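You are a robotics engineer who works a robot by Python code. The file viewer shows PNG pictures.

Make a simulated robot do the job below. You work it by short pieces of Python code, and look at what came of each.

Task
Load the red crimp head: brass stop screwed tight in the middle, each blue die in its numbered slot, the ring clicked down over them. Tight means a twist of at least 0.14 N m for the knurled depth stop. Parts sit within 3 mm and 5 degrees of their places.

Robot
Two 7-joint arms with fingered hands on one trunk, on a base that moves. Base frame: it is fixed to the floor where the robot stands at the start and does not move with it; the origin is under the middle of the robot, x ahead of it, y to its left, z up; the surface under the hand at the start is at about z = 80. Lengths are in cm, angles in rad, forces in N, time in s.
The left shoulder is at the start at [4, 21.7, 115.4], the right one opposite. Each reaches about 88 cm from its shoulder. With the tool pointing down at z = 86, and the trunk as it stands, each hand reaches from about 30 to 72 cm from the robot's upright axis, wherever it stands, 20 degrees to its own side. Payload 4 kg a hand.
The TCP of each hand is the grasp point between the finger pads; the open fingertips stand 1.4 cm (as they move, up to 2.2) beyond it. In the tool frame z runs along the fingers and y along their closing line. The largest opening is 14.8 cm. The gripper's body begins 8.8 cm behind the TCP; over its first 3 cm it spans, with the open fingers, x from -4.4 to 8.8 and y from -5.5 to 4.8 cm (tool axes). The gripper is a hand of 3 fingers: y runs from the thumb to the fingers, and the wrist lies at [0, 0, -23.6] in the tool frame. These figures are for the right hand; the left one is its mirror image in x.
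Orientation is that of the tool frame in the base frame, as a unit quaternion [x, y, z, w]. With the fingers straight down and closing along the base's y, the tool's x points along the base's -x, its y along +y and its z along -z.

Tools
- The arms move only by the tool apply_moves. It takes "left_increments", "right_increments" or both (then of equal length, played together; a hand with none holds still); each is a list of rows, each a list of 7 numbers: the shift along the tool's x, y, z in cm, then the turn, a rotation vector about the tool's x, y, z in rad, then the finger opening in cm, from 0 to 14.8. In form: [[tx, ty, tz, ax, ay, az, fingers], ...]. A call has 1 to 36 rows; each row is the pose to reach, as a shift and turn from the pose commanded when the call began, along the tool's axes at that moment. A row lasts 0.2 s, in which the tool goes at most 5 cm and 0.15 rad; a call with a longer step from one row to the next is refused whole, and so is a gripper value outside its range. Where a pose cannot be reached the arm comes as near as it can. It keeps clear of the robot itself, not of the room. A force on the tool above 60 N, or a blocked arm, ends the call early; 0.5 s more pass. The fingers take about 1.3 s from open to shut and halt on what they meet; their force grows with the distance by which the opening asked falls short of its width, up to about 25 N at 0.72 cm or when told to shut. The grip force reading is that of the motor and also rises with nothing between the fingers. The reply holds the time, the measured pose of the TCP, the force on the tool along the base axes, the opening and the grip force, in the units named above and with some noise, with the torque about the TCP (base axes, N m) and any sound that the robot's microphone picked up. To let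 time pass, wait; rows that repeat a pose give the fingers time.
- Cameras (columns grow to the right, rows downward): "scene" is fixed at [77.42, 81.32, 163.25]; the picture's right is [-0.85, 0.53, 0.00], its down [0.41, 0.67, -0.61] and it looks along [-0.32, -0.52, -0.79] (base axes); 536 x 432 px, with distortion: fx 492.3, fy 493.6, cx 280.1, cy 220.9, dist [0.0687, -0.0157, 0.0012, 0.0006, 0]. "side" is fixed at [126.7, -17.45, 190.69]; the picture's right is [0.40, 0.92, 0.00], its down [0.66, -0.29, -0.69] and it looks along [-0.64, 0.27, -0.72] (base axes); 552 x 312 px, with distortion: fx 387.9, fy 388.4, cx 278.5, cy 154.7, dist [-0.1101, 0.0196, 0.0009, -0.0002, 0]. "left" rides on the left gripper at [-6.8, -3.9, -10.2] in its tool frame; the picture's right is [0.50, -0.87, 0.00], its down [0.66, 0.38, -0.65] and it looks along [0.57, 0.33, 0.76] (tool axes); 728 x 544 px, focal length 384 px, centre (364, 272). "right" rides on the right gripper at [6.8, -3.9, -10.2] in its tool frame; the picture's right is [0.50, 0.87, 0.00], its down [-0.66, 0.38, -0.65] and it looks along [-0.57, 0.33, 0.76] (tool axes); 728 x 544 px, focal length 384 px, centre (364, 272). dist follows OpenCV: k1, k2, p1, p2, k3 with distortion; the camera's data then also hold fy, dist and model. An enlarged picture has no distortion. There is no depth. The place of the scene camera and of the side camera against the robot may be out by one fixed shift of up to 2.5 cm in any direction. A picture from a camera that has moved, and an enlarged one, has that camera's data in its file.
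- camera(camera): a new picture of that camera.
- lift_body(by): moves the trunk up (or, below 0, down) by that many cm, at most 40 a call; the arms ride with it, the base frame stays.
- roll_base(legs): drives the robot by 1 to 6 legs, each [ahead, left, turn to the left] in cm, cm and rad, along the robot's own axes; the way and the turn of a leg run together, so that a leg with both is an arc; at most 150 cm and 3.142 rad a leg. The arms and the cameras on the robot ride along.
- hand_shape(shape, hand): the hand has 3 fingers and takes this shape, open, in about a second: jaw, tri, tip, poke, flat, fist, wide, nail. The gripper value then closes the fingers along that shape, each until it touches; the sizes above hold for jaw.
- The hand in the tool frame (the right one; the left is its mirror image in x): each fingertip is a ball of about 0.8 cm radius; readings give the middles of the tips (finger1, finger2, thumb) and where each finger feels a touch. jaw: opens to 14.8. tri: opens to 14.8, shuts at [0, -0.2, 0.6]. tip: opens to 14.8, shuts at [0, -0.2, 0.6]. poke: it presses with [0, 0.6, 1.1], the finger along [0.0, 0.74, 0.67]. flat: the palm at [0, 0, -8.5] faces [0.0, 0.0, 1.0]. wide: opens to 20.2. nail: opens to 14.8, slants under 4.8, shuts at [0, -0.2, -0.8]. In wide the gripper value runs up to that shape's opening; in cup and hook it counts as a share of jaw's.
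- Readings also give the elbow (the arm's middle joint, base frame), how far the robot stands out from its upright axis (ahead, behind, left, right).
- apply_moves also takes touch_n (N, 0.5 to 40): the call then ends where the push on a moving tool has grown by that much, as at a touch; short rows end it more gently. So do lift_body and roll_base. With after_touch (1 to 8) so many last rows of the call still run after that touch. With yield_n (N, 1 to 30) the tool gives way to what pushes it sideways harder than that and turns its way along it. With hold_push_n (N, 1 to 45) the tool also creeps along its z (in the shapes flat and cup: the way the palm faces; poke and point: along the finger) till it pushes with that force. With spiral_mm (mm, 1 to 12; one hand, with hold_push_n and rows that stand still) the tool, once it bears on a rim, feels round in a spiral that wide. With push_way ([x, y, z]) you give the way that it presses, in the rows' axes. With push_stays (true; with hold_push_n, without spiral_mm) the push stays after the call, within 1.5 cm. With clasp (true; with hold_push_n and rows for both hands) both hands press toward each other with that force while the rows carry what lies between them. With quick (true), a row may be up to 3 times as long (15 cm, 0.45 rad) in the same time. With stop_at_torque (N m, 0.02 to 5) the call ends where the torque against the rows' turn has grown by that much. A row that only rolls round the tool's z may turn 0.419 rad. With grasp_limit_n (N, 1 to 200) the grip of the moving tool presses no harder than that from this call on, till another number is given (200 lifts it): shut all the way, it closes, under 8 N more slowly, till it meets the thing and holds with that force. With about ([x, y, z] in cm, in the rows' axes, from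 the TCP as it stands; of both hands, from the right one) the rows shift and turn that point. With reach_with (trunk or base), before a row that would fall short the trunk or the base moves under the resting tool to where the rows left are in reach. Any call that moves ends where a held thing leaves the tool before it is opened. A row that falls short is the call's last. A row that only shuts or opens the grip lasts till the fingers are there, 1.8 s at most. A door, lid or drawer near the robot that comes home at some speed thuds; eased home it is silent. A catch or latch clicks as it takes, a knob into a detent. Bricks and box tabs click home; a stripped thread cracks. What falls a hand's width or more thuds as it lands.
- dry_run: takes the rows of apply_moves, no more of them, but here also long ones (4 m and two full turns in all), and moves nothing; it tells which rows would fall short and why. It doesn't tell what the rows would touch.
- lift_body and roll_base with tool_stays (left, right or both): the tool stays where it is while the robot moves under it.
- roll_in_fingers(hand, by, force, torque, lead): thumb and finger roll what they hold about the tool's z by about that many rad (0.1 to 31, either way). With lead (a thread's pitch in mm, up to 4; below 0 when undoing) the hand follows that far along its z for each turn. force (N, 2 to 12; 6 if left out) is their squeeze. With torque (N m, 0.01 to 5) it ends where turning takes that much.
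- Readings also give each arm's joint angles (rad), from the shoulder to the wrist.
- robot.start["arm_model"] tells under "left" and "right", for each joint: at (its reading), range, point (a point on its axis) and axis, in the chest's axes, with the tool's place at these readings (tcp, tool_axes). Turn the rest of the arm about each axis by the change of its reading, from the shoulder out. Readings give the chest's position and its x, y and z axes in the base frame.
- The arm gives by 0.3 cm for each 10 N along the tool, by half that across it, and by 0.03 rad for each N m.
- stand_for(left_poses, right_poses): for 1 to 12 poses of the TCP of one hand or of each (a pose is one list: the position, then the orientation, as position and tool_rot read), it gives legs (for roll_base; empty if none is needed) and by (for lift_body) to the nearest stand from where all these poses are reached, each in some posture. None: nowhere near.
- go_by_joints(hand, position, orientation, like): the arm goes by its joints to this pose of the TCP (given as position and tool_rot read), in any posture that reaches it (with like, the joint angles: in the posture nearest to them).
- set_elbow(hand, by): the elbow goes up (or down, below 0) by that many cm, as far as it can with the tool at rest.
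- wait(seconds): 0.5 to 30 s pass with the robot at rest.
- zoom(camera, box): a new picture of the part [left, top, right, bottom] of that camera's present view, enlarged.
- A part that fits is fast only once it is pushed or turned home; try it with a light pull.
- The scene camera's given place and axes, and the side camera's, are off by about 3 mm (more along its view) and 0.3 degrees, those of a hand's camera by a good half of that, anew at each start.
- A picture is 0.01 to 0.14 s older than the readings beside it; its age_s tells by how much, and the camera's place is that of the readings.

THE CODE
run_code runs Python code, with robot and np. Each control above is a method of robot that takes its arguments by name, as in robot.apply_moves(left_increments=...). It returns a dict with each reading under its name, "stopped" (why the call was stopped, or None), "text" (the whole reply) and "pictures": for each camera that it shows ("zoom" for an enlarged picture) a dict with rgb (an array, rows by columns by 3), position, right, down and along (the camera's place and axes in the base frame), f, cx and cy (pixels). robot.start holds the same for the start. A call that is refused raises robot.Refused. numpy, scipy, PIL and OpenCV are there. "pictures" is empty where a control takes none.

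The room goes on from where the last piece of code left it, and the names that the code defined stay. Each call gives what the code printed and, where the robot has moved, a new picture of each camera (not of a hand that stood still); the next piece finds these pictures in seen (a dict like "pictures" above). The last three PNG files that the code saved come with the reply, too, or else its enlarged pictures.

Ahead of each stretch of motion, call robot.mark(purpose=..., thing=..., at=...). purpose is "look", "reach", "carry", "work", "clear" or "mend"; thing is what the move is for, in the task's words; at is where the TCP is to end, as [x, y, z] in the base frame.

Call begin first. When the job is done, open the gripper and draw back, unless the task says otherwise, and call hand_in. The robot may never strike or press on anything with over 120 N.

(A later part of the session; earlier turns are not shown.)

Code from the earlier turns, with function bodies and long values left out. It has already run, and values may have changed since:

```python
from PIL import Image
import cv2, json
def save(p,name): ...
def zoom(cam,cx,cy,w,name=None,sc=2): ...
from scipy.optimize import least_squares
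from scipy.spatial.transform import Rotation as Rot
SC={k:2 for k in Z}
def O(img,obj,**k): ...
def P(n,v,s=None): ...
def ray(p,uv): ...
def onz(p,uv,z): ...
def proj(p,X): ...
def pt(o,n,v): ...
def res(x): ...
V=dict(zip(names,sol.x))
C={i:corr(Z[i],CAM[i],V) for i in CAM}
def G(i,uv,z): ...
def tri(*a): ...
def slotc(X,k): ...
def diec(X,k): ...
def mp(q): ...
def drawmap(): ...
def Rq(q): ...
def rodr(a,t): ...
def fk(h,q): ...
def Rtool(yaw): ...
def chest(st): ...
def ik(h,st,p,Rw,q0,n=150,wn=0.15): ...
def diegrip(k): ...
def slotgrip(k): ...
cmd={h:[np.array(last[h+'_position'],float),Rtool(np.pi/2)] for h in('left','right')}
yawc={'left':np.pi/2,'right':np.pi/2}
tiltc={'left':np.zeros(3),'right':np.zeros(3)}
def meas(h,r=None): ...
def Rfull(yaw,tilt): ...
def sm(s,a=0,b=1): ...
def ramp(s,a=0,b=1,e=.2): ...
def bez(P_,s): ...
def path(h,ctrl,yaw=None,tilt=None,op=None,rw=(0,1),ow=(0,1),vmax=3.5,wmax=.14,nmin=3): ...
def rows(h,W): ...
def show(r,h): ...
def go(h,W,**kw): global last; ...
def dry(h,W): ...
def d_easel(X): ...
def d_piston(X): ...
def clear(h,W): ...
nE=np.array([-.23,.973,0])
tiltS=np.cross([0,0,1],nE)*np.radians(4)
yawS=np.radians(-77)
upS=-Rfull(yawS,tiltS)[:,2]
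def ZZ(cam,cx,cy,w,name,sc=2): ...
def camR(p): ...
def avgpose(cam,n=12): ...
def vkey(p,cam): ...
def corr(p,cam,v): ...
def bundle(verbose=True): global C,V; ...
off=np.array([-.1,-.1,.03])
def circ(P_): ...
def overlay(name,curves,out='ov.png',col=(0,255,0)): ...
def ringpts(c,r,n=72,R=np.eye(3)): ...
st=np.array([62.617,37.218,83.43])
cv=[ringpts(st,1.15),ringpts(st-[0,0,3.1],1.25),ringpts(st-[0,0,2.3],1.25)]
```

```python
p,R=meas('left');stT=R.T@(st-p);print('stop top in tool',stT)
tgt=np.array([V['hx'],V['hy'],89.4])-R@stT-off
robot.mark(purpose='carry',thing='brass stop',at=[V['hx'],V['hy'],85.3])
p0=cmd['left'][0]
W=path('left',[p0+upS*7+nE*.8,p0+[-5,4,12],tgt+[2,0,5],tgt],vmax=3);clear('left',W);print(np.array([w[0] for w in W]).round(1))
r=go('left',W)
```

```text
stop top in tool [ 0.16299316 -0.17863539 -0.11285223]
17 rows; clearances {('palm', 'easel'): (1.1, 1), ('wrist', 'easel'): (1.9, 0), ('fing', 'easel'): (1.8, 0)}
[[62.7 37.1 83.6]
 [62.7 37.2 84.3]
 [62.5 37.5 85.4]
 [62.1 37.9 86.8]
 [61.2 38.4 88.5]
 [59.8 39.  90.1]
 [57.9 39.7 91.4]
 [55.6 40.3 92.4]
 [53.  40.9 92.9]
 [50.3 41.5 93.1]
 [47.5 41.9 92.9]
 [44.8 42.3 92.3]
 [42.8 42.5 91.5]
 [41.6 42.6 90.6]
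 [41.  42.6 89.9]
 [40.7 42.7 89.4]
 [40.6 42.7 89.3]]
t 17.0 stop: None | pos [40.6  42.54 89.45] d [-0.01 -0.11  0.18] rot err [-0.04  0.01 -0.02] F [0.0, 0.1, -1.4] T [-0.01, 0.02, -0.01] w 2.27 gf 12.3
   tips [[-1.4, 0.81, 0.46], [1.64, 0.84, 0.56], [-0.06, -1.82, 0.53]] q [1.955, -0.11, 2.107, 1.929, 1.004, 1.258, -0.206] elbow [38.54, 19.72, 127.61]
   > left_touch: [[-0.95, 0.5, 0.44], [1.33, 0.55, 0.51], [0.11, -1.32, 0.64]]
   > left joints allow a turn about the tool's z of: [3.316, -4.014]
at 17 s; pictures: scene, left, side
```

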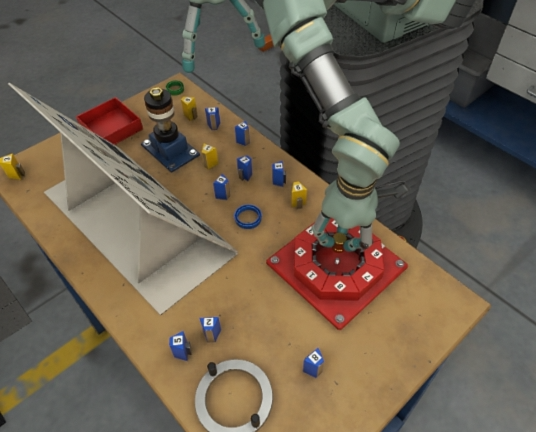

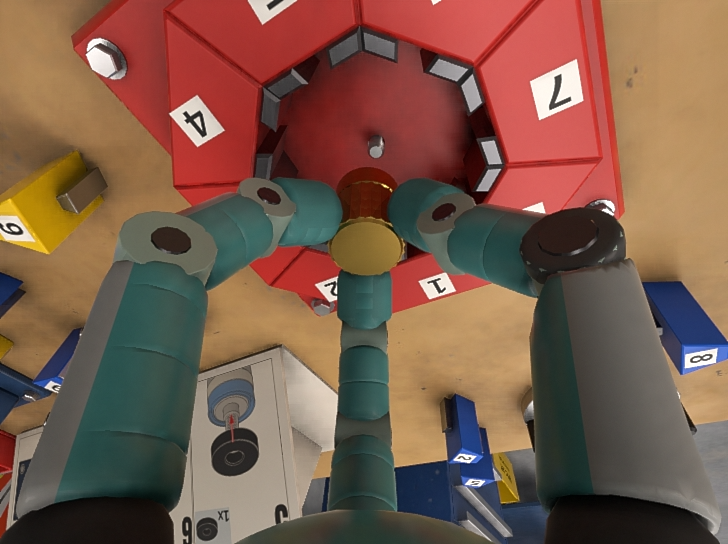

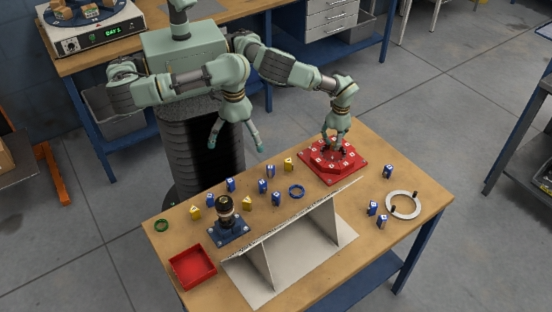

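```python
ZZ('left',368,200,210,'c1',1.5);ZZ('left',385,165,440,'c2',1.5);ZZ('scene',338,252,90,'c3')
```

```text
at 17 s; pictures: c1.png, c2.png, c3.png
```

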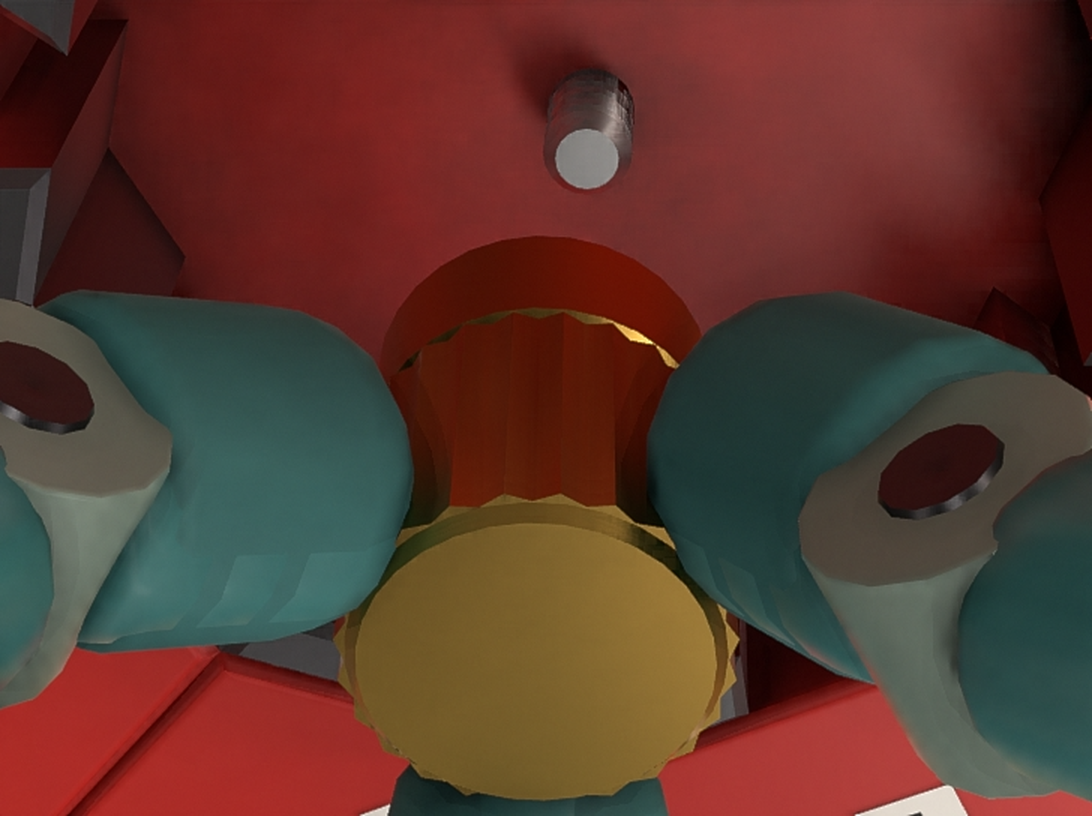

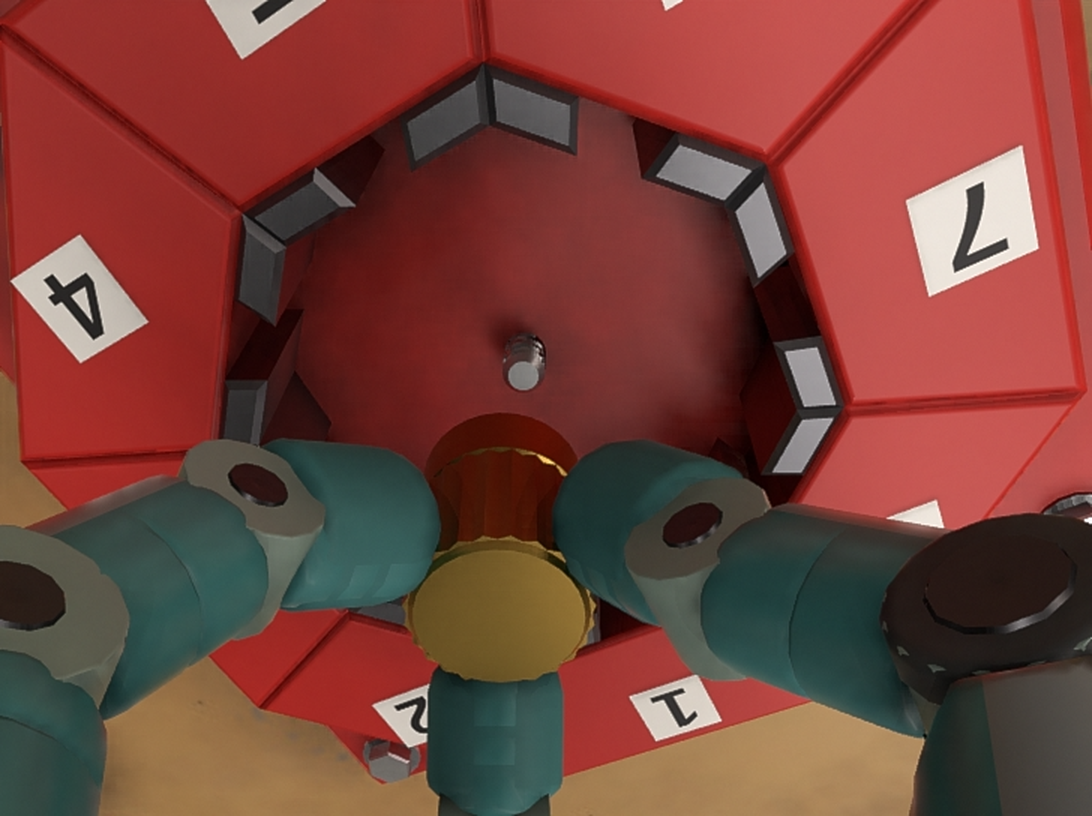

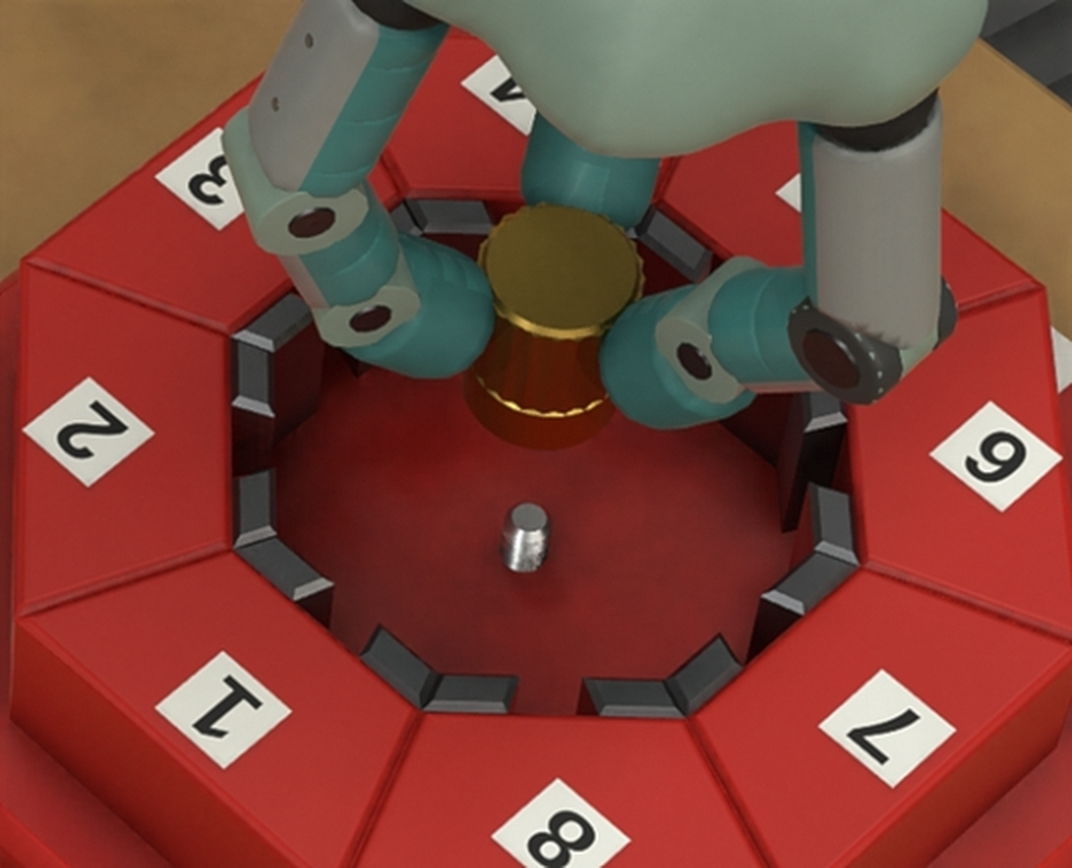

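```python
_pt0=pt
def pt(o,n,v):
    if o=='H' and n[0]=='C':
        c=_pt0('H','L'+n[1],v);a=v['hyaw'];u=np.array([np.cos(a),np.sin(a),0]);l=np.array([-u[1],u[0],0])
        return c+v['hl']*((1 if n[2]=='T' else -1)*u+(1 if n[3]=='L' else -1)*l)
    return _pt0(o,n,v)
V['hl']=.72
O('c2','H',C7TL=(1040,249),C7TR=(929,297),C7BR=(906,201),C7BL=(1022,146),C4TL=(148,322),C4TR=(81,363),C4BR=(11,281),C4BL=(81,235),C1TL=(722,720),C1TR=(655,741),C1BR=(629,694),C1BL=(699,675),C5TR=(243,58),C6TR=(667,11),C2BR=(372,705),C2TR=(409,747),C8BL=(937,500))
O('c1','H',stud=(587,158))
O('h1','H',C2TL=(88,451),C2TR=(22,395),C2BR=(88,341),C2BL=(154,397),C8TL=(565,863),C8TR=(491,801),C8BR=(557,743),C8BL=(630,805),C6TL=(1002,475),C6TR=(930,418),C6BR=(991,365),C6BL=(1063,422))
bundle()
print({k:round(v,4) for k,v in V.items() if '@' in k})
for z in(89.3,89.45,89.6):
    print(z,circ([G('c1',uv,z) for uv in[(355,650),(716,668),(535,523),(535,799)]]),circ([G('c3',uv,z) for uv in[(486,265),(636,270),(560,206),(561,326)]]))
print('bottom',[np.linalg.norm(G('c1',uv,86.3)[:2]-[V['hx'],V['hy']]).round(2) for uv in[(543,236),(400,312),(690,322)]])
```

```text
z0 80.164~0.19 | D 2.276~0.01 | wb 1.627~0.01 | wf 0.684~0.00 | Hh 4.997~0.02 | x1 37.883~0.08 | y1 18.250~0.08 | t1 -0.485~0.01 | x2 67.762~0.09 | y2 42.308~0.07 | t2 1.065~0.01 | x3 39.156~0.10 | y3 1.376~0.12 | t3 1.734~0.01 | x4 42.289~0.11 | y4 -7.175~0.14 | t4 1.145~0.01 | x5 73.219~0.10 | y5 43.726~0.08 | t5 -0.432~0.01 | x6 51.595~0.08 | y6 14.098~0.09 | t6 2.035~0.01 | x7 44.930~0.08 | y7 12.580~0.09 | t7 -2.893~0.01 | x8 56.365~0.07 | y8 56.927~0.07 | t8 1.753~0.01 | hx 40.574~0.06 | hy 42.807~0.05 | hyaw 0.202~0.00 | rl 7.265~0.02 | hz 84.552~0.19 | sz 82.409~0.20 | rb 12.192~0.04 | bz 81.934~0.20 | Sx 62.648~0.08 | Sy 36.949~0.07 |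 Sz 83.372~0.20 | K1x 71.091~0.10 | K1y 49.613~0.08 | K1z 84.029~0.20 | K2x 69.061~0.10 | K2y 60.488~0.09 | K2z 83.990~0.20 | shx 0.404~0.30 | shy 0.402~0.37 | shz -0.756~0.45 | scenepx 0.117~0.26 | scenepy 0.311~0.38 | scenepz 0.277~0.37 | scenerx 0.003~0.00 | scenery 0.000~0.00 | scenerz 0.001~0.00 | sidepx -0.098~0.26 | sidepy -0.269~0.37 | sidepz -0.360~0.39 | siderx 0.001~0.00 | sidery 0.002~0.00 | siderz -0.002~0.00 | leftpx 0.064~0.07 | leftpy 0.021~0.12 | leftpz 0.281~0.15 | leftrx 0.001~0.00 | leftry 0.001~0.00 | leftrz -0.001~0.00 | rightpx 0.068~0.12 | rightpy -0.014~0.13 | rightpz -0.303~0.19 | rightrx 0.003~0.00 | rightry 0.000~0.00 | rightrz -0.001~0.00 | x12 60.242~0.07 | y12 42.302~0.06 | t12 1.197~0.01 | hl 0.751~0.00
rms 0.69628467370046
('d1', 7, 'BR') [-0.1  2.7]
('d3', 6, 'BR') [-0.3  3.2]
('d4', 4, 'FRb') [ 3.7 -1.3]
('rr1', 'K2', 'top') [3.9 0.3]
{'left@54.67,41.27,100.33px': np.float64(-0.002), 'left@54.67,41.27,100.33rx': np.float64(0.0), 'left@54.67,41.27,100.33py': np.float64(0.0226), 'left@54.67,41.27,100.33ry': np.float64(0.0026), 'left@54.67,41.27,100.33pz': np.float64(-0.0348), 'left@54.67,41.27,100.33rz': np.float64(0.0002), 'right@38.39,1.31,120.57px': np.float64(-0.011), 'right@38.39,1.31,120.57rx': np.float64(-0.0007), 'right@38.39,1.31,120.57py': np.float64(0.0001), 'right@38.39,1.31,120.57ry': np.float64(0.0008), 'right@38.39,1.31,120.57pz': np.float64(0.0091), 'right@38.39,1.31,120.57rz': np.float64(0.0004), 'left@42.98,45.80,120.13px': np.float64(-0.0004), 'left@42.98,45.80,120.13rx': np.float64(-0.0003), 'left@42.98,45.80,120.13py': np.float64(-0.0014), 'left@42.98,45.80,120.13ry': np.float64(-0.0005), 'left@42.98,45.80,120.13pz': np.float64(-0.0104), 'left@42.98,45.80,120.13rz': np.float64(-0.0013), 'left@32.84,45.66,99.32px': np.float64(0.0131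), 'left@32.84,45.66,99.32rx': np.float64(-0.0001), 'left@32.84,45.66,99.32py': np.float64(-0.0215), 'left@32.84,45.66,99.32ry': np.float64(-0.0029), 'left@32.84,45.66,99.32pz': np.float64(0.0385), 'left@32.84,45.66,99.32rz': np.float64(0.0024)}
89.3 (array([40.727, 42.701]), np.float64(1.15), np.float64(0.007)) (array([40.653, 42.662]), np.float64(1.147), np.float64(0.006))
89.45 (array([40.61 , 42.745]), np.float64(1.133), np.float64(0.007)) (array([40.73 , 42.742]), np.float64(1.145), np.float64(0.006))
89.6 (array([40.494, 42.79 ]), np.float64(1.115), np.float64(0.007)) (array([40.806, 42.823]), np.float64(1.143), np.float64(0.006))
bottom [np.float64(1.29), np.float64(1.38), np.float64(1.09)]
at 17 s; pictures: none, as the robot has not moved
```

```python
def circ_res(i,uv,c,n,r):
    o,d=ray(C[i],np.array(uv,float)/SC[i]);X=o+d*((c-o)@n)/(d@n);return np.linalg.norm(X-c)-r
# the rim's size from the start, when it stood on the table
for hb in(3.1,3.2):
    c=np.array([V['Sx'],V['Sy'],V['Sz']-hb]);print(hb,[round(circ_res('s1',uv,c,np.array([0,0,1.]),0),3) for uv in[(322,392),(476,378),(400,443)]],[round(circ_res('a3',uv,c,np.array([0,0,1.]),0),3) for uv in[(1045,255),(985,287)]])
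tp=[('c1',u) for u in[(355,650),(716,668),(535,523),(535,799)]]+[('c3',u) for u in[(486,265),(636,270),(560,206),(561,326)]]
bt=[('c1',u) for u in[(543,236),(400,312),(690,322),(460,258),(630,260)]]+[('c3',u) for u in[(467,395),(548,448),(500,434)]]
def f(x):
    c=x[:3];n=np.array([x[3],x[4],1]);n/=np.linalg.norm(n)
    return [circ_res(i,u,c,n,1.15)/(.01 if i=='c1' else .04) for i,u in tp]+[circ_res(i,u,c-3.15*n,n,x[5])/(.01 if i=='c1' else .04) for i,u in bt]+[(x[5]-1.27)/.03]
s=least_squares(f,[40.7,42.7,89.3,0,0,1.27]);print(s.x.round(3),np.round(s.fun,1));print('bottom centre',s.x[:3]-3.2*np.array([s.x[3],s.x[4],1]),'stud',V['hx'],V['hy'],V['sz'])
```

```text
3.1 [np.float64(1.266), np.float64(1.257), np.float64(1.358)] [np.float64(1.316), np.float64(1.25)]
3.2 [np.float64(1.262), np.float64(1.239), np.float64(1.303)] [np.float64(1.278), np.float64(1.237)]
[4.0685e+01 4.2717e+01 8.9351e+01 3.4000e-02 3.2000e-02 1.2710e+00] [-0.1  0.2  0.3  1.6  0.3 -0.3 -0.5 -1.7  3.4 -2.3 -3.2  0.3  1.   0.3
  1.5  1.   0. ]
bottom centre [40.57698287 42.61490316 86.15107594] stud 40.574217781908864 42.807347277748725 82.40899644936155
at 17 s; pictures: none, as the robot has not moved
```

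```python
n=np.array([.032,.030,1]);n/=np.linalg.norm(n);dR=Rot.from_rotvec(np.cross(n,[0,0,1]))
pm,Rm=meas('left');bot=np.array([40.58,42.615,86.15])
tl=(dR*Rot.from_rotvec(tiltS)).as_rotvec()
def tcp_for(b): return cmd['left'][0]+(np.array(b)-dR.apply(bot-pm)-pm)
above=tcp_for([V['hx'],V['hy'],V['sz']+.5])
W=path('left',[above+[0,0,1.8],above],tilt=tl,rw=(0,.7),vmax=.6)
W+=[(above-[0,0,d],yawS,tl,0.0) for d in np.arange(.15,1.5,.15)]
W=[(p,y,t,0.0) for p,y,t,o in W]
robot.mark(purpose='carry',thing='brass stop',at=[V['hx'],V['hy'],85.3])
r=go('left',W,touch_n=3);print('dz',meas('left')[0]-pm,'expected at stud top',above-[0,0,.5])
```

```text
t 20.8 stop: stopped in row 16 (left hand): the force on the tool changed by as much as was asked; the commanded pose now lies on the row's line, as far along as the tool got | pos [40.47 42.63 85.3 ] d [-0.03 -0.11  0.78] rot err [-0.07  0.19 -0.06] F [2.4, 1.3, -1.4] T [0.02, 0.03, -0.02] w 2.27 gf 12.0
   tips [[-1.4, 0.81, 0.46], [1.64, 0.84, 0.56], [-0.06, -1.82, 0.53]] q [1.866, -0.11, 2.142, 1.955, 1.189, 1.196, -0.286] elbow [39.24, 20.29, 124.62]
   > left_touch: [[-1.03, 0.51, 0.52], [1.35, 0.59, 0.66], [0.08, -1.3, 0.5]]
   > left joints allow a turn about the tool's z of: [3.142, -3.491]
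   > stopped in row 16 (left hand): the force on the tool changed by as much as was asked; the commanded pose now lies on the row's line, as far along as the tool got
dz [-0.13  0.09 -4.15] expected at stud top [40.49717594 42.74453029 85.52422051]
at 21 s; pictures: scene, left, side
```

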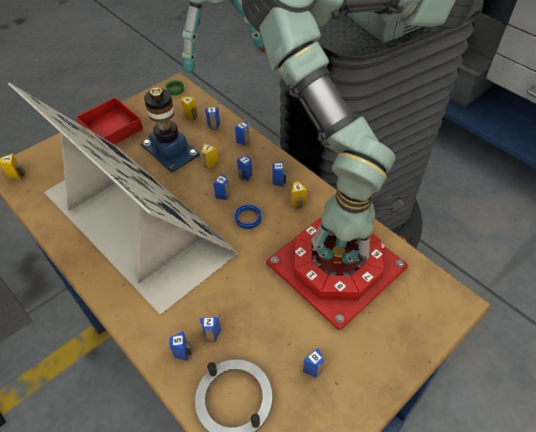

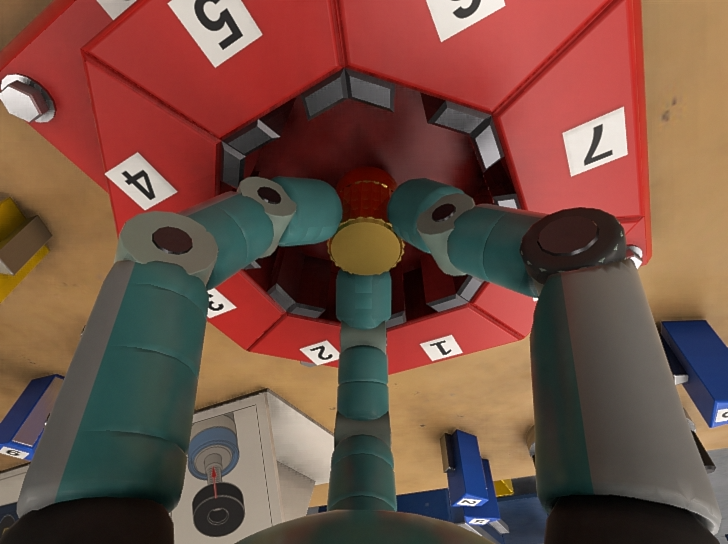

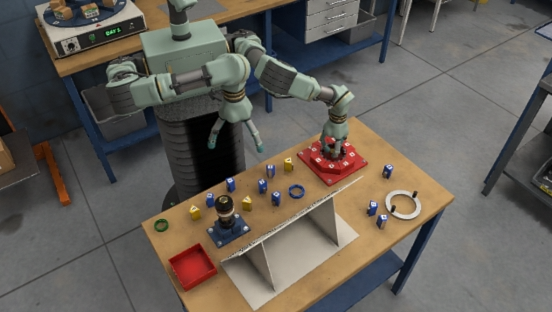

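```python
from scipy.ndimage import map_coordinates,gaussian_filter
def samp(img,uv):
    return np.stack([map_coordinates(img[...,c],[uv[...,1]-.5,uv[...,0]-.5],order=1,mode='nearest') for c in range(3)],-1)
def is_white(c):return (c.min(-1)>85)&(c.min(-1)>.62*c.max(-1))
def is_red(c):return (c[...,0]>1.7*c[...,1])&(c[...,0]>1.7*c[...,2])&(c[...,0]>45)&(c[...,1]<1.45*c[...,2]+8)
def is_blue(c):return (c[...,2]>1.3*c[...,1])&(c[...,2]>1.5*c[...,0])&(c[...,2]>22)
def find_edges(p,segs,w,fin,fout,step=5,chan=None):
    # segs: (A,B,inside point) in 3D. returns list of (seg index, s, uv, normal)
    img=np.asarray(p['rgb']).astype(float);H_,W_=img.shape[:2];out=[];t=np.arange(-w,w+.01,.5)
    for j,(A,B,I) in enumerate(segs):
        if min((A-p['position'])@p['along'],(B-p['position'])@p['along'])<2:continue
        a,b,c=proj(p,np.array([A,B,I]));L=np.linalg.norm(b-a)
        if L<6:continue
        n=np.array([-(b-a)[1],(b-a)[0]])/L
        if n@(c-a)>0:n=-n
        for s in np.linspace(.12,.88,int(np.clip(L/step,3,25))):
            u=proj(p,A+(B-A)*s)
            if not(3<u[0]<W_-3 and 3<u[1]<H_-3):continue
            UV=u+np.outer(t,n);ok=(UV[:,0]>1)&(UV[:,0]<W_-1)&(UV[:,1]>1)&(UV[:,1]<H_-1)
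            cs=samp(img,UV);mi=fin(cs)&ok;mo=fout(cs)&ok;k=4
            cand=[i for i in range(k+1,len(t)-k-1) if mi[i-k] and mi[i-k-1] and mo[i+k] and mo[i+k+1]]
            if not cand:continue
            i0=min(cand,key=lambda i:abs(t[i]));grp=[i for i in cand if abs(i-i0)<=2*k];i0=int(round(np.mean(grp)))
            ci,co=cs[i0-k],cs[i0+k];lum=np.array([.3,.59,.11])
            if abs((co-ci)@lum)>25:g=(cs[i0-k:i0+k+1]-ci)@lum/((co-ci)@lum)
            else:
                d=co-ci
                if d@d<100:continue
                g=(cs[i0-k:i0+k+1]-ci)@d/(d@d)
            x=np.where((g[:-1]<.5)&(g[1:]>=.5))[0]
            if len(x)==0:continue
            x=x[0];tt=t[i0-k+x]+.5*(.5-g[x])/(g[x+1]-g[x])
            out.append((j,s,u+n*tt,n))
    return out
def label_segs():
    S=[]
    for k in range(1,9):
        q=[pt('H',f'C{k}{n}',V) for n in('TL','TR','BR','BL')];c=np.mean(q,0)
        S+=[(q[i],q[(i+1)%4],c) for i in range(4)]
    return S
def moved(p,x,about):
    q=dict(p);R=Rot.from_rotvec(x[3:6]).as_matrix();q['position']=R@(p['position']-about)+about+x[:3]
    for a in('right','down','along'):q[a]=R@p[a]
    return q
def headfit(pics,about,ws=(12,5,4),rs=.01):
    # pics: corrected pictures of one hand-camera pose; returns the pose correction that fits the head's labels
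    S=label_segs();x=np.zeros(6)
    for w in ws:
        E=[find_edges(moved(p,x,about),S,w*max(1,p['f']/700),is_white,is_red) for p in pics]
        D=[(p,np.array([S[j][0]+(S[j][1]-S[j][0])*s for j,s,u,n in e]),np.array([q[2] for q in e]),np.array([q[3] for q in e])) for p,e in zip(pics,E) if e]
        def f(x):return np.concatenate([((proj(moved(p,x,about),X)-U)*N).sum(1)/.5/max(1,p['f']/700) for p,X,U,N in D]+[x[:3]/.3,x[3:]/rs])
        s=least_squares(f,x,loss='cauchy');x=s.x
    labs=sorted({q[0]//4+1 for e in E for q in e})
    print('headfit labels',labs,'n',len(s.fun)-6,'med',np.median(np.abs(s.fun[:-6])).round(2),'dp',x[:3].round(3),'dr deg',np.degrees(x[3:]).round(2))
    return x
def snap(cam):
    return corr(robot.camera(camera=cam)['pictures'][cam],cam,V)
pm,Rm=meas('left')
full=snap('left');x=headfit([full],pm)
ZZ('left',368,200,210,'c4',1.5);C['c4']=moved(C['c4'],x,pm);ZZ('scene',338,252,90,'c5')
cv=[ringpts([V['hx'],V['hy'],85.2],1.15),ringpts([V['hx'],V['hy'],82.05],1.27)]
overlay('c4',cv,'ov1.png');overlay('c5',cv,'ov2.png')
```

```text
headfit labels [1, 2, 3, 4, 5, 6, 7, 8] n 178 med 0.44 dp [ 0.04  -0.08  -0.049] dr deg [ 0.03 -0.07 -0.07]
at 21 s; pictures: c5.png, ov1.png, ov2.png
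```

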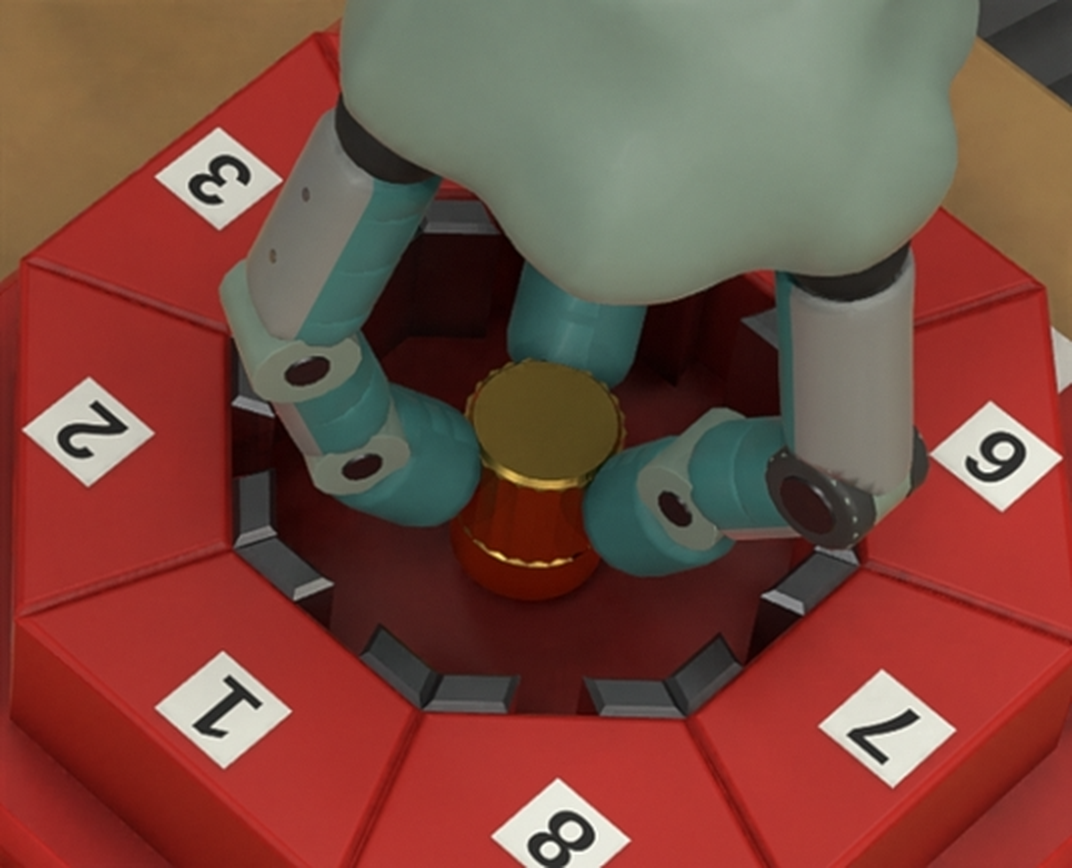

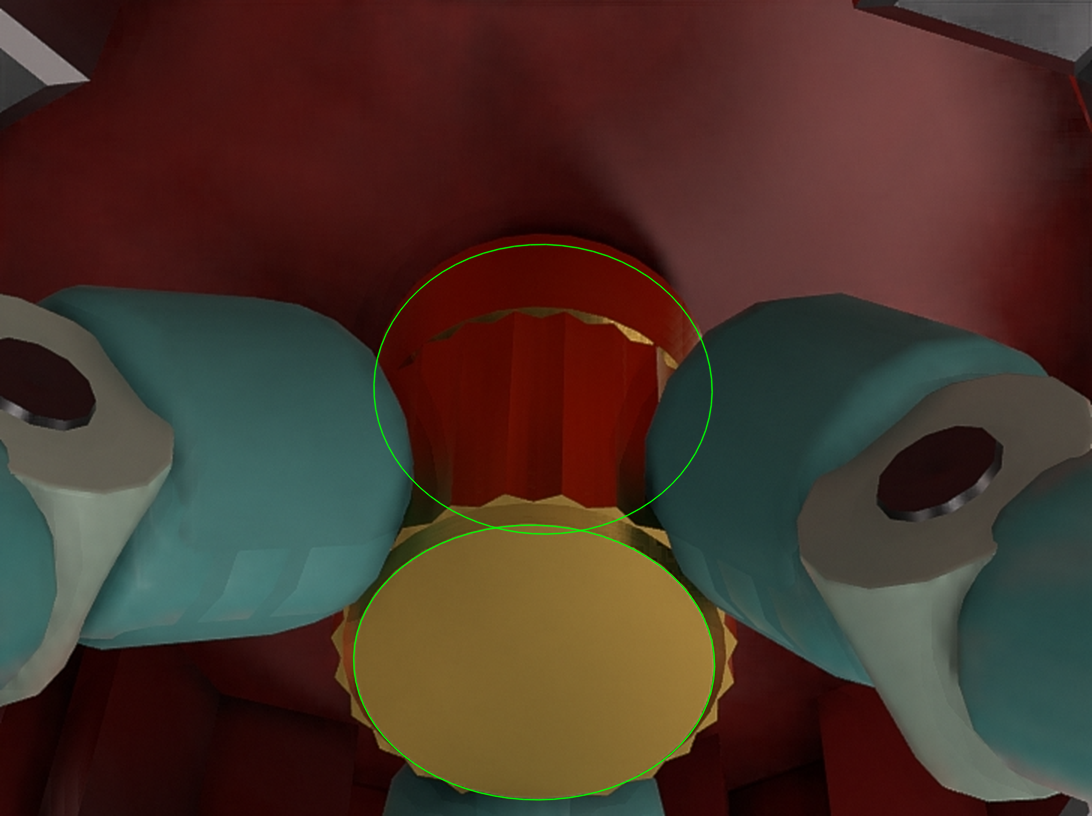

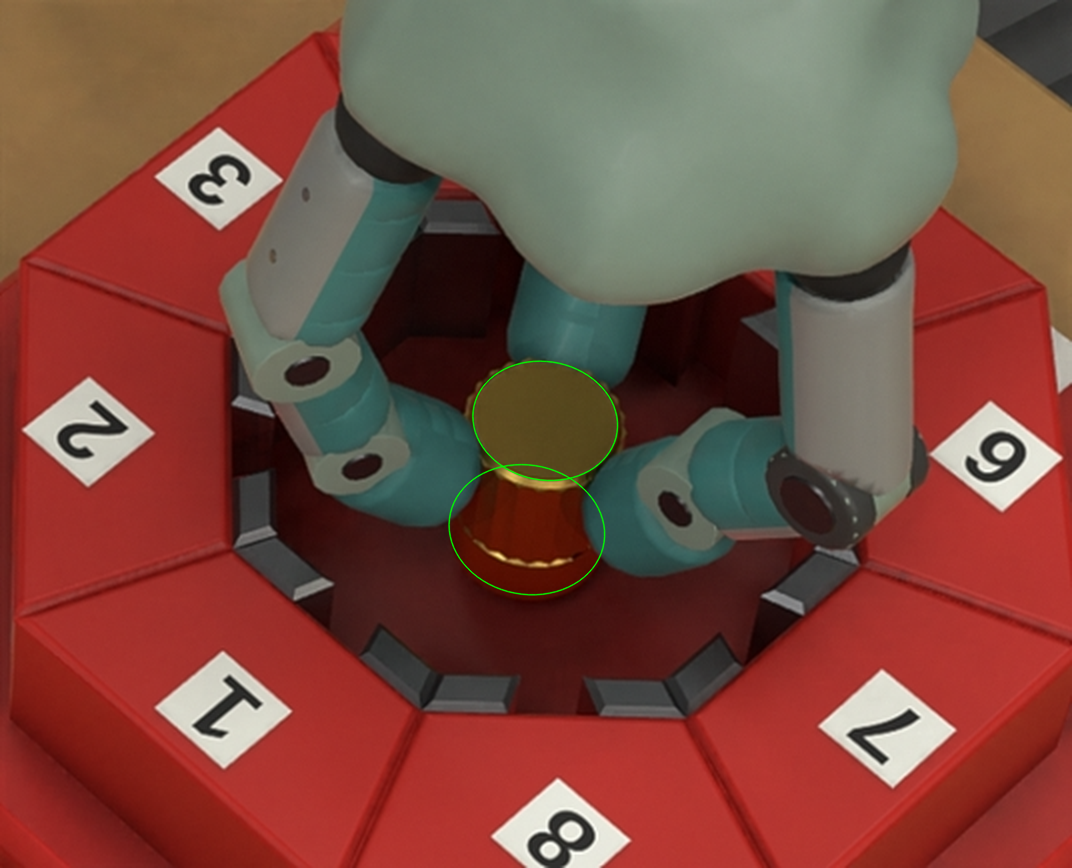

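```python
def sync(h,dp=0): cmd[h][0]=meas(h)[0]+dp
sync('left',x[:3])
robot.mark(purpose='work',thing='brass stop',at=[V['hx'],V['hy'],84.8])
axis0=np.array([V['hx'],V['hy'],0]);p0=cmd['left'][0]+[.03,.02,0];t0=tiltc['left'];y0=yawc['left']
W=[(p0,y0,t0,0.0)]*3
N=24
for s in np.arange(1,N+1)/N:
    a=-2.8*float(ramp(s,e=.12));Rz=rodr([0,0,1],a)
    W.append((axis0+Rz@(p0-axis0),y0+a,Rz@t0,0.0))
r=go('left',W,hold_push_n=3,push_way=[float(v) for v in cmd['left'][1].T@[0,0,-1]],stop_at_torque=.15)
```

```text
t 26.7 stop: None | pos [40.61 42.93 85.18] d [ 0.08 -0.11 -0.07] rot err [-0.11 -0.28 -0.08] F [4.7, -2.0, 2.9] T [-0.02, -0.05, 0.02] w 2.34 gf 11.5
   tips [[-1.54, 0.58, 0.5], [1.64, 0.81, 0.53], [0.0, -2.05, 0.52]] q [2.142, 0.152, 2.571, 1.887, 0.696, 0.567, -2.391] elbow [35.48, 29.07, 132.36]
   > left_touch: [[-1.1, 0.32, 0.49], [1.29, 0.57, 0.55], [0.12, -1.45, 0.66]]
   > left joints allow a turn about the tool's z of: [0.524, -4.014]
at 27 s; pictures: scene, left, side
```

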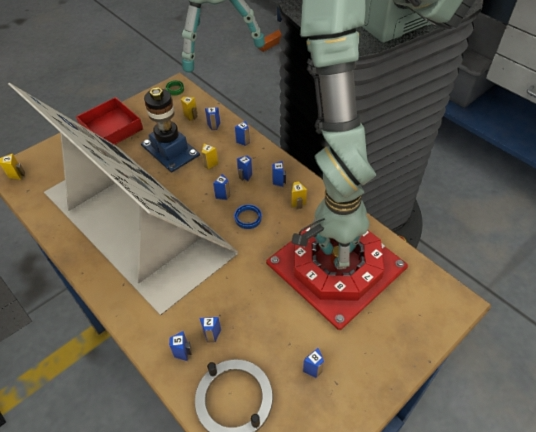

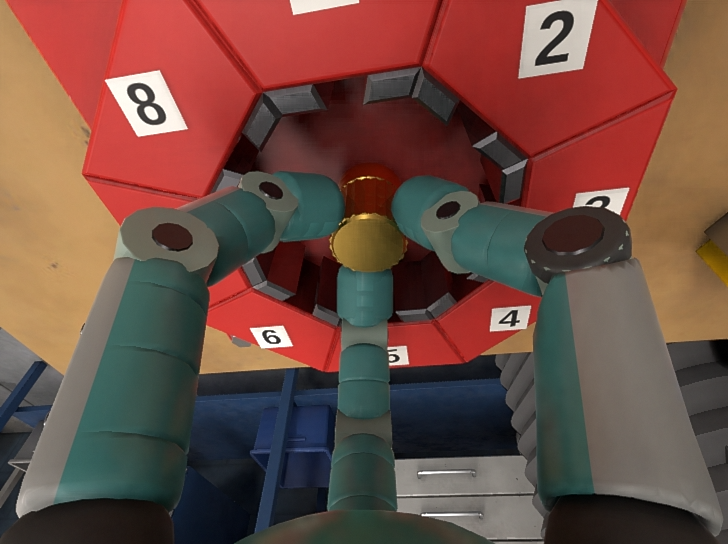

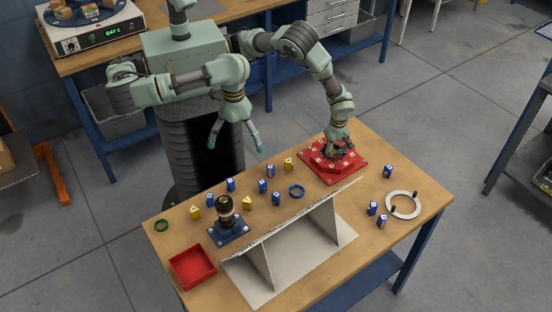

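```python
def truepose(h,r=None):
    pm,Rm=meas(h,r);full=snap(h);x=headfit([full],pm)
    return pm+x[:3],Rot.from_rotvec(x[3:]).as_matrix()@Rm,x,pm
def is_brass(c):return (c[...,0]>1.05*c[...,1])&(c[...,1]>1.4*c[...,2])&(c[...,1]>.68*c[...,0])&(c[...,0]>50)
tp_,tR,x,pm=truepose('left');print('true tcp',tp_.round(2),'rel stud',(tp_[:2]-[V['hx'],V['hy']]).round(2),'up',(-tR[:,2]).round(3))
ZZ('left',368,200,210,'c4',1.5);C['c4']=moved(C['c4'],x,pm);ZZ('scene',338,252,90,'c5')
cv=[ringpts([V['hx'],V['hy'],85.1],1.15),ringpts([V['hx'],V['hy'],81.85],1.27)]
overlay('c4',cv,'ov1.png');overlay('c5',cv,'ov2.png')
```

```text
headfit labels [1, 2, 3, 4, 5, 6, 8] n 171 med 0.52 dp [-0.03  -0.093  0.116] dr deg [0.12 0.2  0.2 ]
true tcp [40.58 42.84 85.3 ] rel stud [0.01 0.03] up [ 0.057 -0.02   0.998]
at 27 s; pictures: c5.png, ov1.png, ov2.png
```

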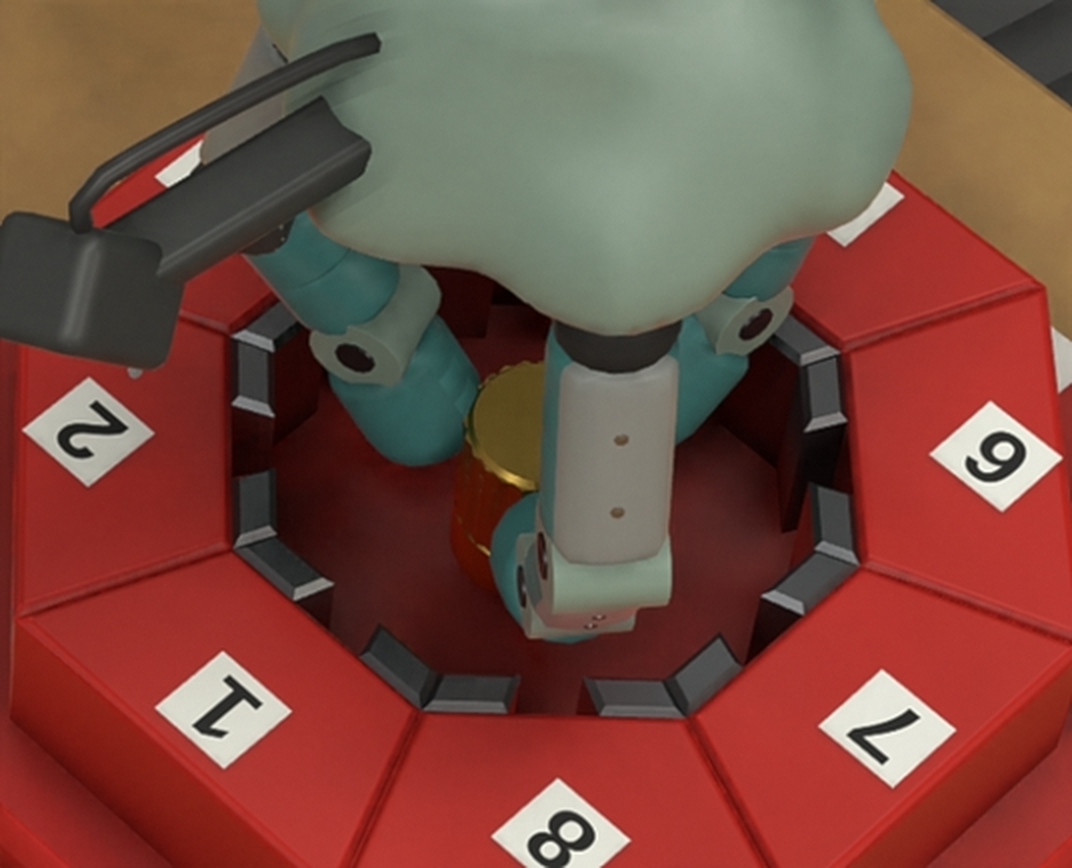

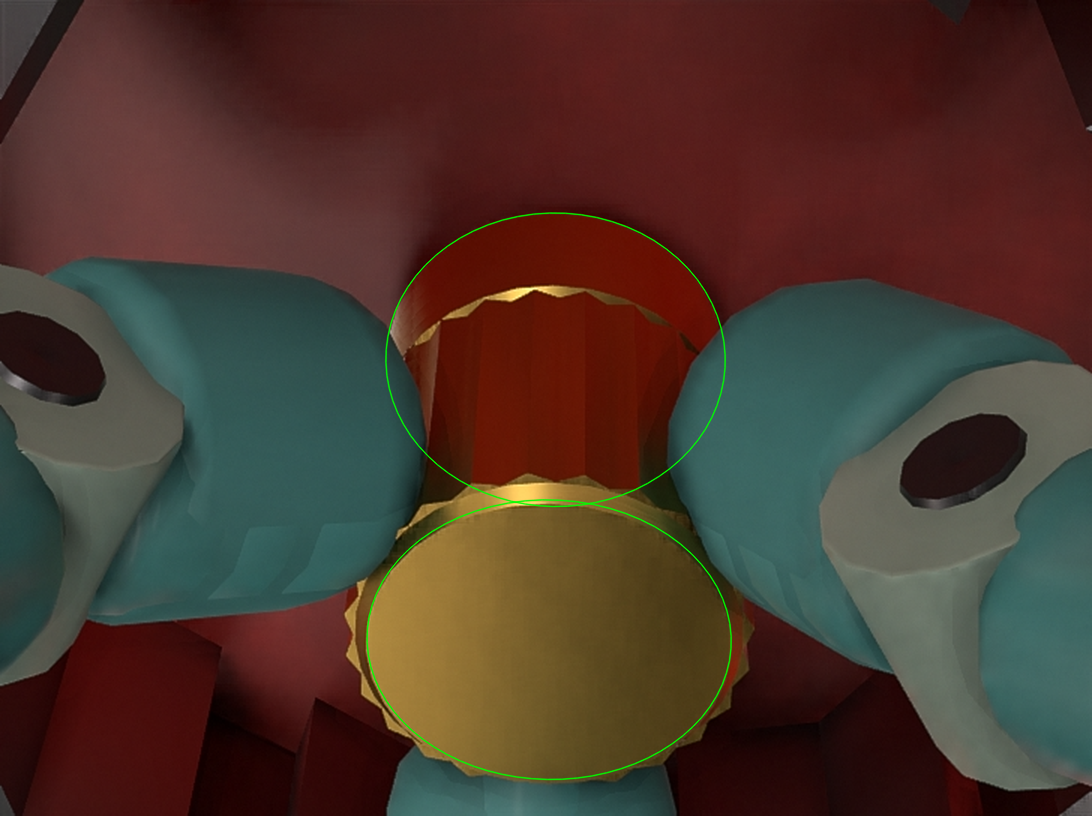

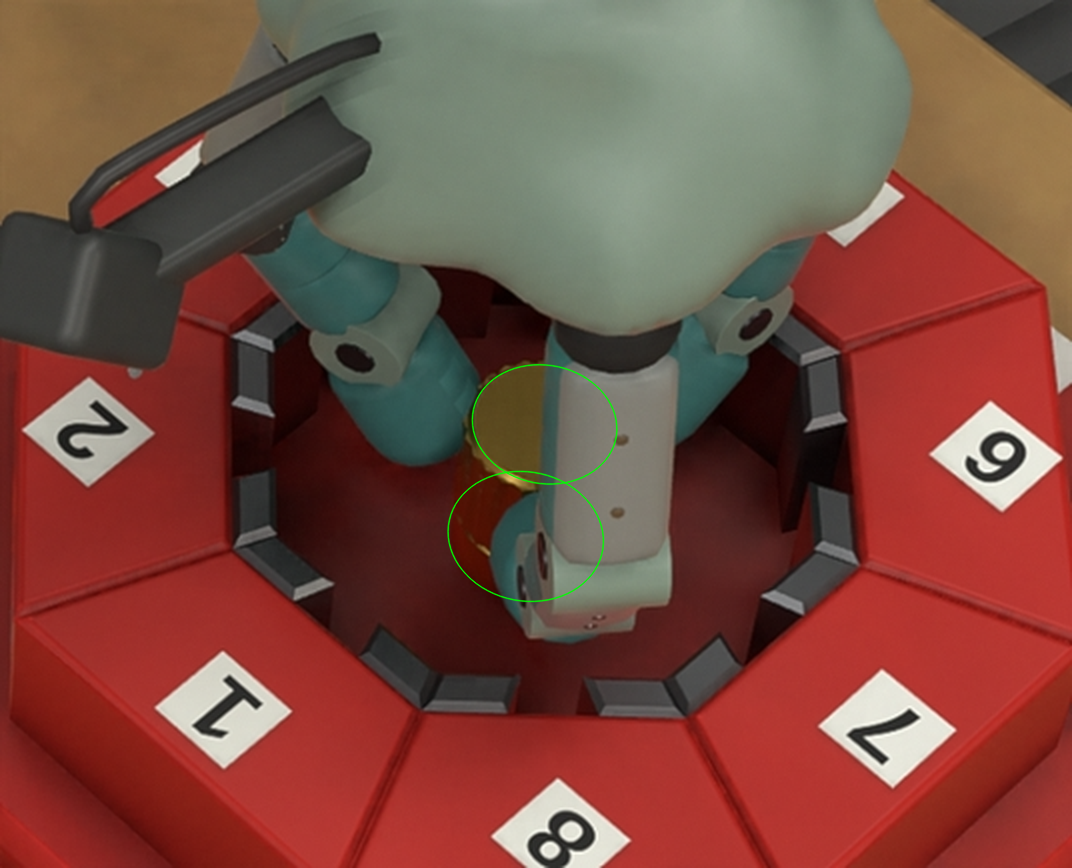

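```python
cmd['left'][0]=tp_+[-.06,.03,-.06]
W=path('left',[[V['hx'],V['hy'],85.17]],tilt=[0,0,0],op=3.1,rw=(.3,1),ow=(0,.3),nmin=5)
r=go('left',W)
r=robot.roll_in_fingers(hand='left',by=31,force=10,torque=0.2,lead=1.25);last=r;show(r,'left')
```

```text
t 29.1 stop: None | pos [40.34 43.06 84.83] d [-0.23  0.25 -0.34] rot err [-0.19 -0.17 -0.16] F [0.0, -0.7, 1.2] T [-0.01, -0.05, 0.03] w 2.98 gf 0.0
   tips [[-1.83, 0.92, 0.58], [1.86, 1.0, 0.64], [0.07, -2.33, 0.59]] q [2.159, 0.182, 2.571, 1.93, 0.857, 0.529, -2.555] elbow [35.03, 29.94, 132.88]
   > left_touch: [-, -, [-0.03, -1.65, 0.61]]
   > left joints allow a turn about the tool's z of: [0.349, -6.283]
t 96.0 stop: None | pos [40.53 42.8  84.33] d [-0.04 -0.01 -0.84] rot err [0.38 0.35 0.67] F [-0.3, 0.5, 0.2] T [-0.01, 0.01, -0.03] w 3.38 gf 0.1
   tips [[-2.2, 1.2, 0.57], [2.18, 1.25, 0.56], [0.04, -2.47, 0.49]] q [1.986, -0.033, 2.33, 1.925, 1.1, 0.881, -2.843] elbow [38.39, 22.72, 127.79]
   > fingers rolled: 15.708
   > strokes: 6
at 96 s; pictures: scene, left, side
```

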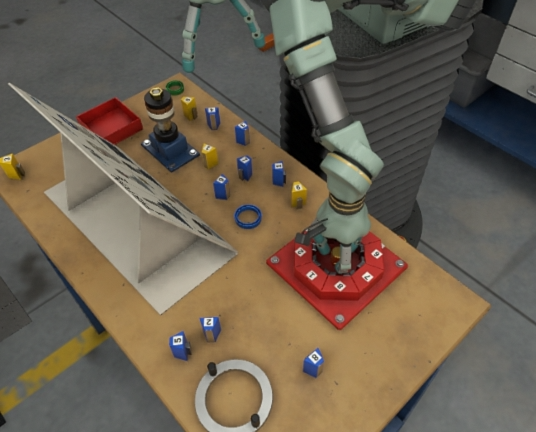

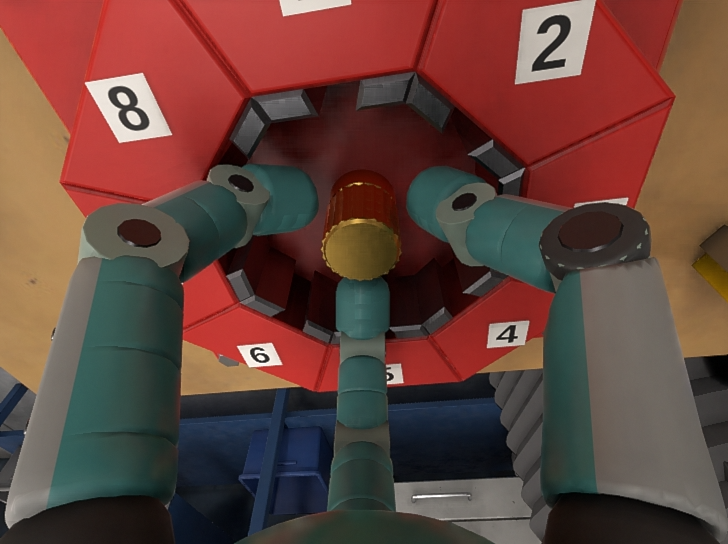

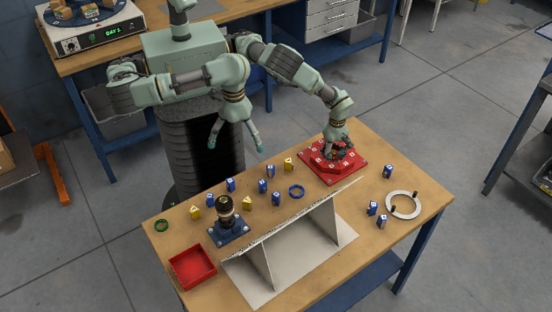

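```python
print([ (k,v) for k,v in r.items() if not k.startswith(('left_','right_','pictures','text'))]);print(r['text'][-400:])
tp_,tR,x,pm=truepose('left');print('true tcp',tp_.round(2),'up',(-tR[:,2]).round(3))
ZZ('left',364,215,210,'c4',1.5);C['c4']=moved(C['c4'],x,pm);ZZ('scene',338,252,90,'c5')
cv=[ringpts([V['hx'],V['hy'],84.7],1.15),ringpts([V['hx'],V['hy'],81.45],1.27)]
overlay('c4',cv,'ov1.png');overlay('c5',cv,'ov2.png')
```

```text
[('stopped', None), ('clock', 96.0), ('trunk travel left (down, up)', [-32.3, 18.3]), ('robot x, y, heading', [-0.05, 0.1, 0.001]), ('stands out', [53.2, 27.6, 49.0, 28.2]), ('chest position', [0.62, 0.12, 114.91]), ('chest axes', [[1.0, 0.0, -0.0048], [0.0, 1.0, -0.0011], [0.0048, 0.0011, 1.0]]), ('fingers rolled', 15.708), ('strokes', 6)]
], [0.01, -8.2, 0.62]]
right_joint angles: [1.974, 0.08, -1.511, 1.466, -1.894, 2.096, 2.283]
right_elbow: [37.7, -21.73, 129.77]
trunk travel left (down, up): [-32.3, 18.3]
robot x, y, heading: [-0.05, 0.1, 0.001]
stands out: [53.2, 27.6, 49.0, 28.2]
chest position: [0.62, 0.12, 114.91]
chest axes: [[1.0, 0.0, -0.0048], [0.0, 1.0, -0.0011], [0.0048, 0.0011, 1.0]]
fingers rolled: 15.708
strokes: 6
headfit labels [1, 2, 3, 4, 5, 6, 8] n 171 med 0.53 dp [ 0.088 -0.033  0.144] dr deg [0.02 0.12 0.04]
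true tcp [40.62 42.77 84.47] up [ 0.008 -0.007  1.   ]
at 96 s; pictures: c5.png, ov1.png, ov2.png
```

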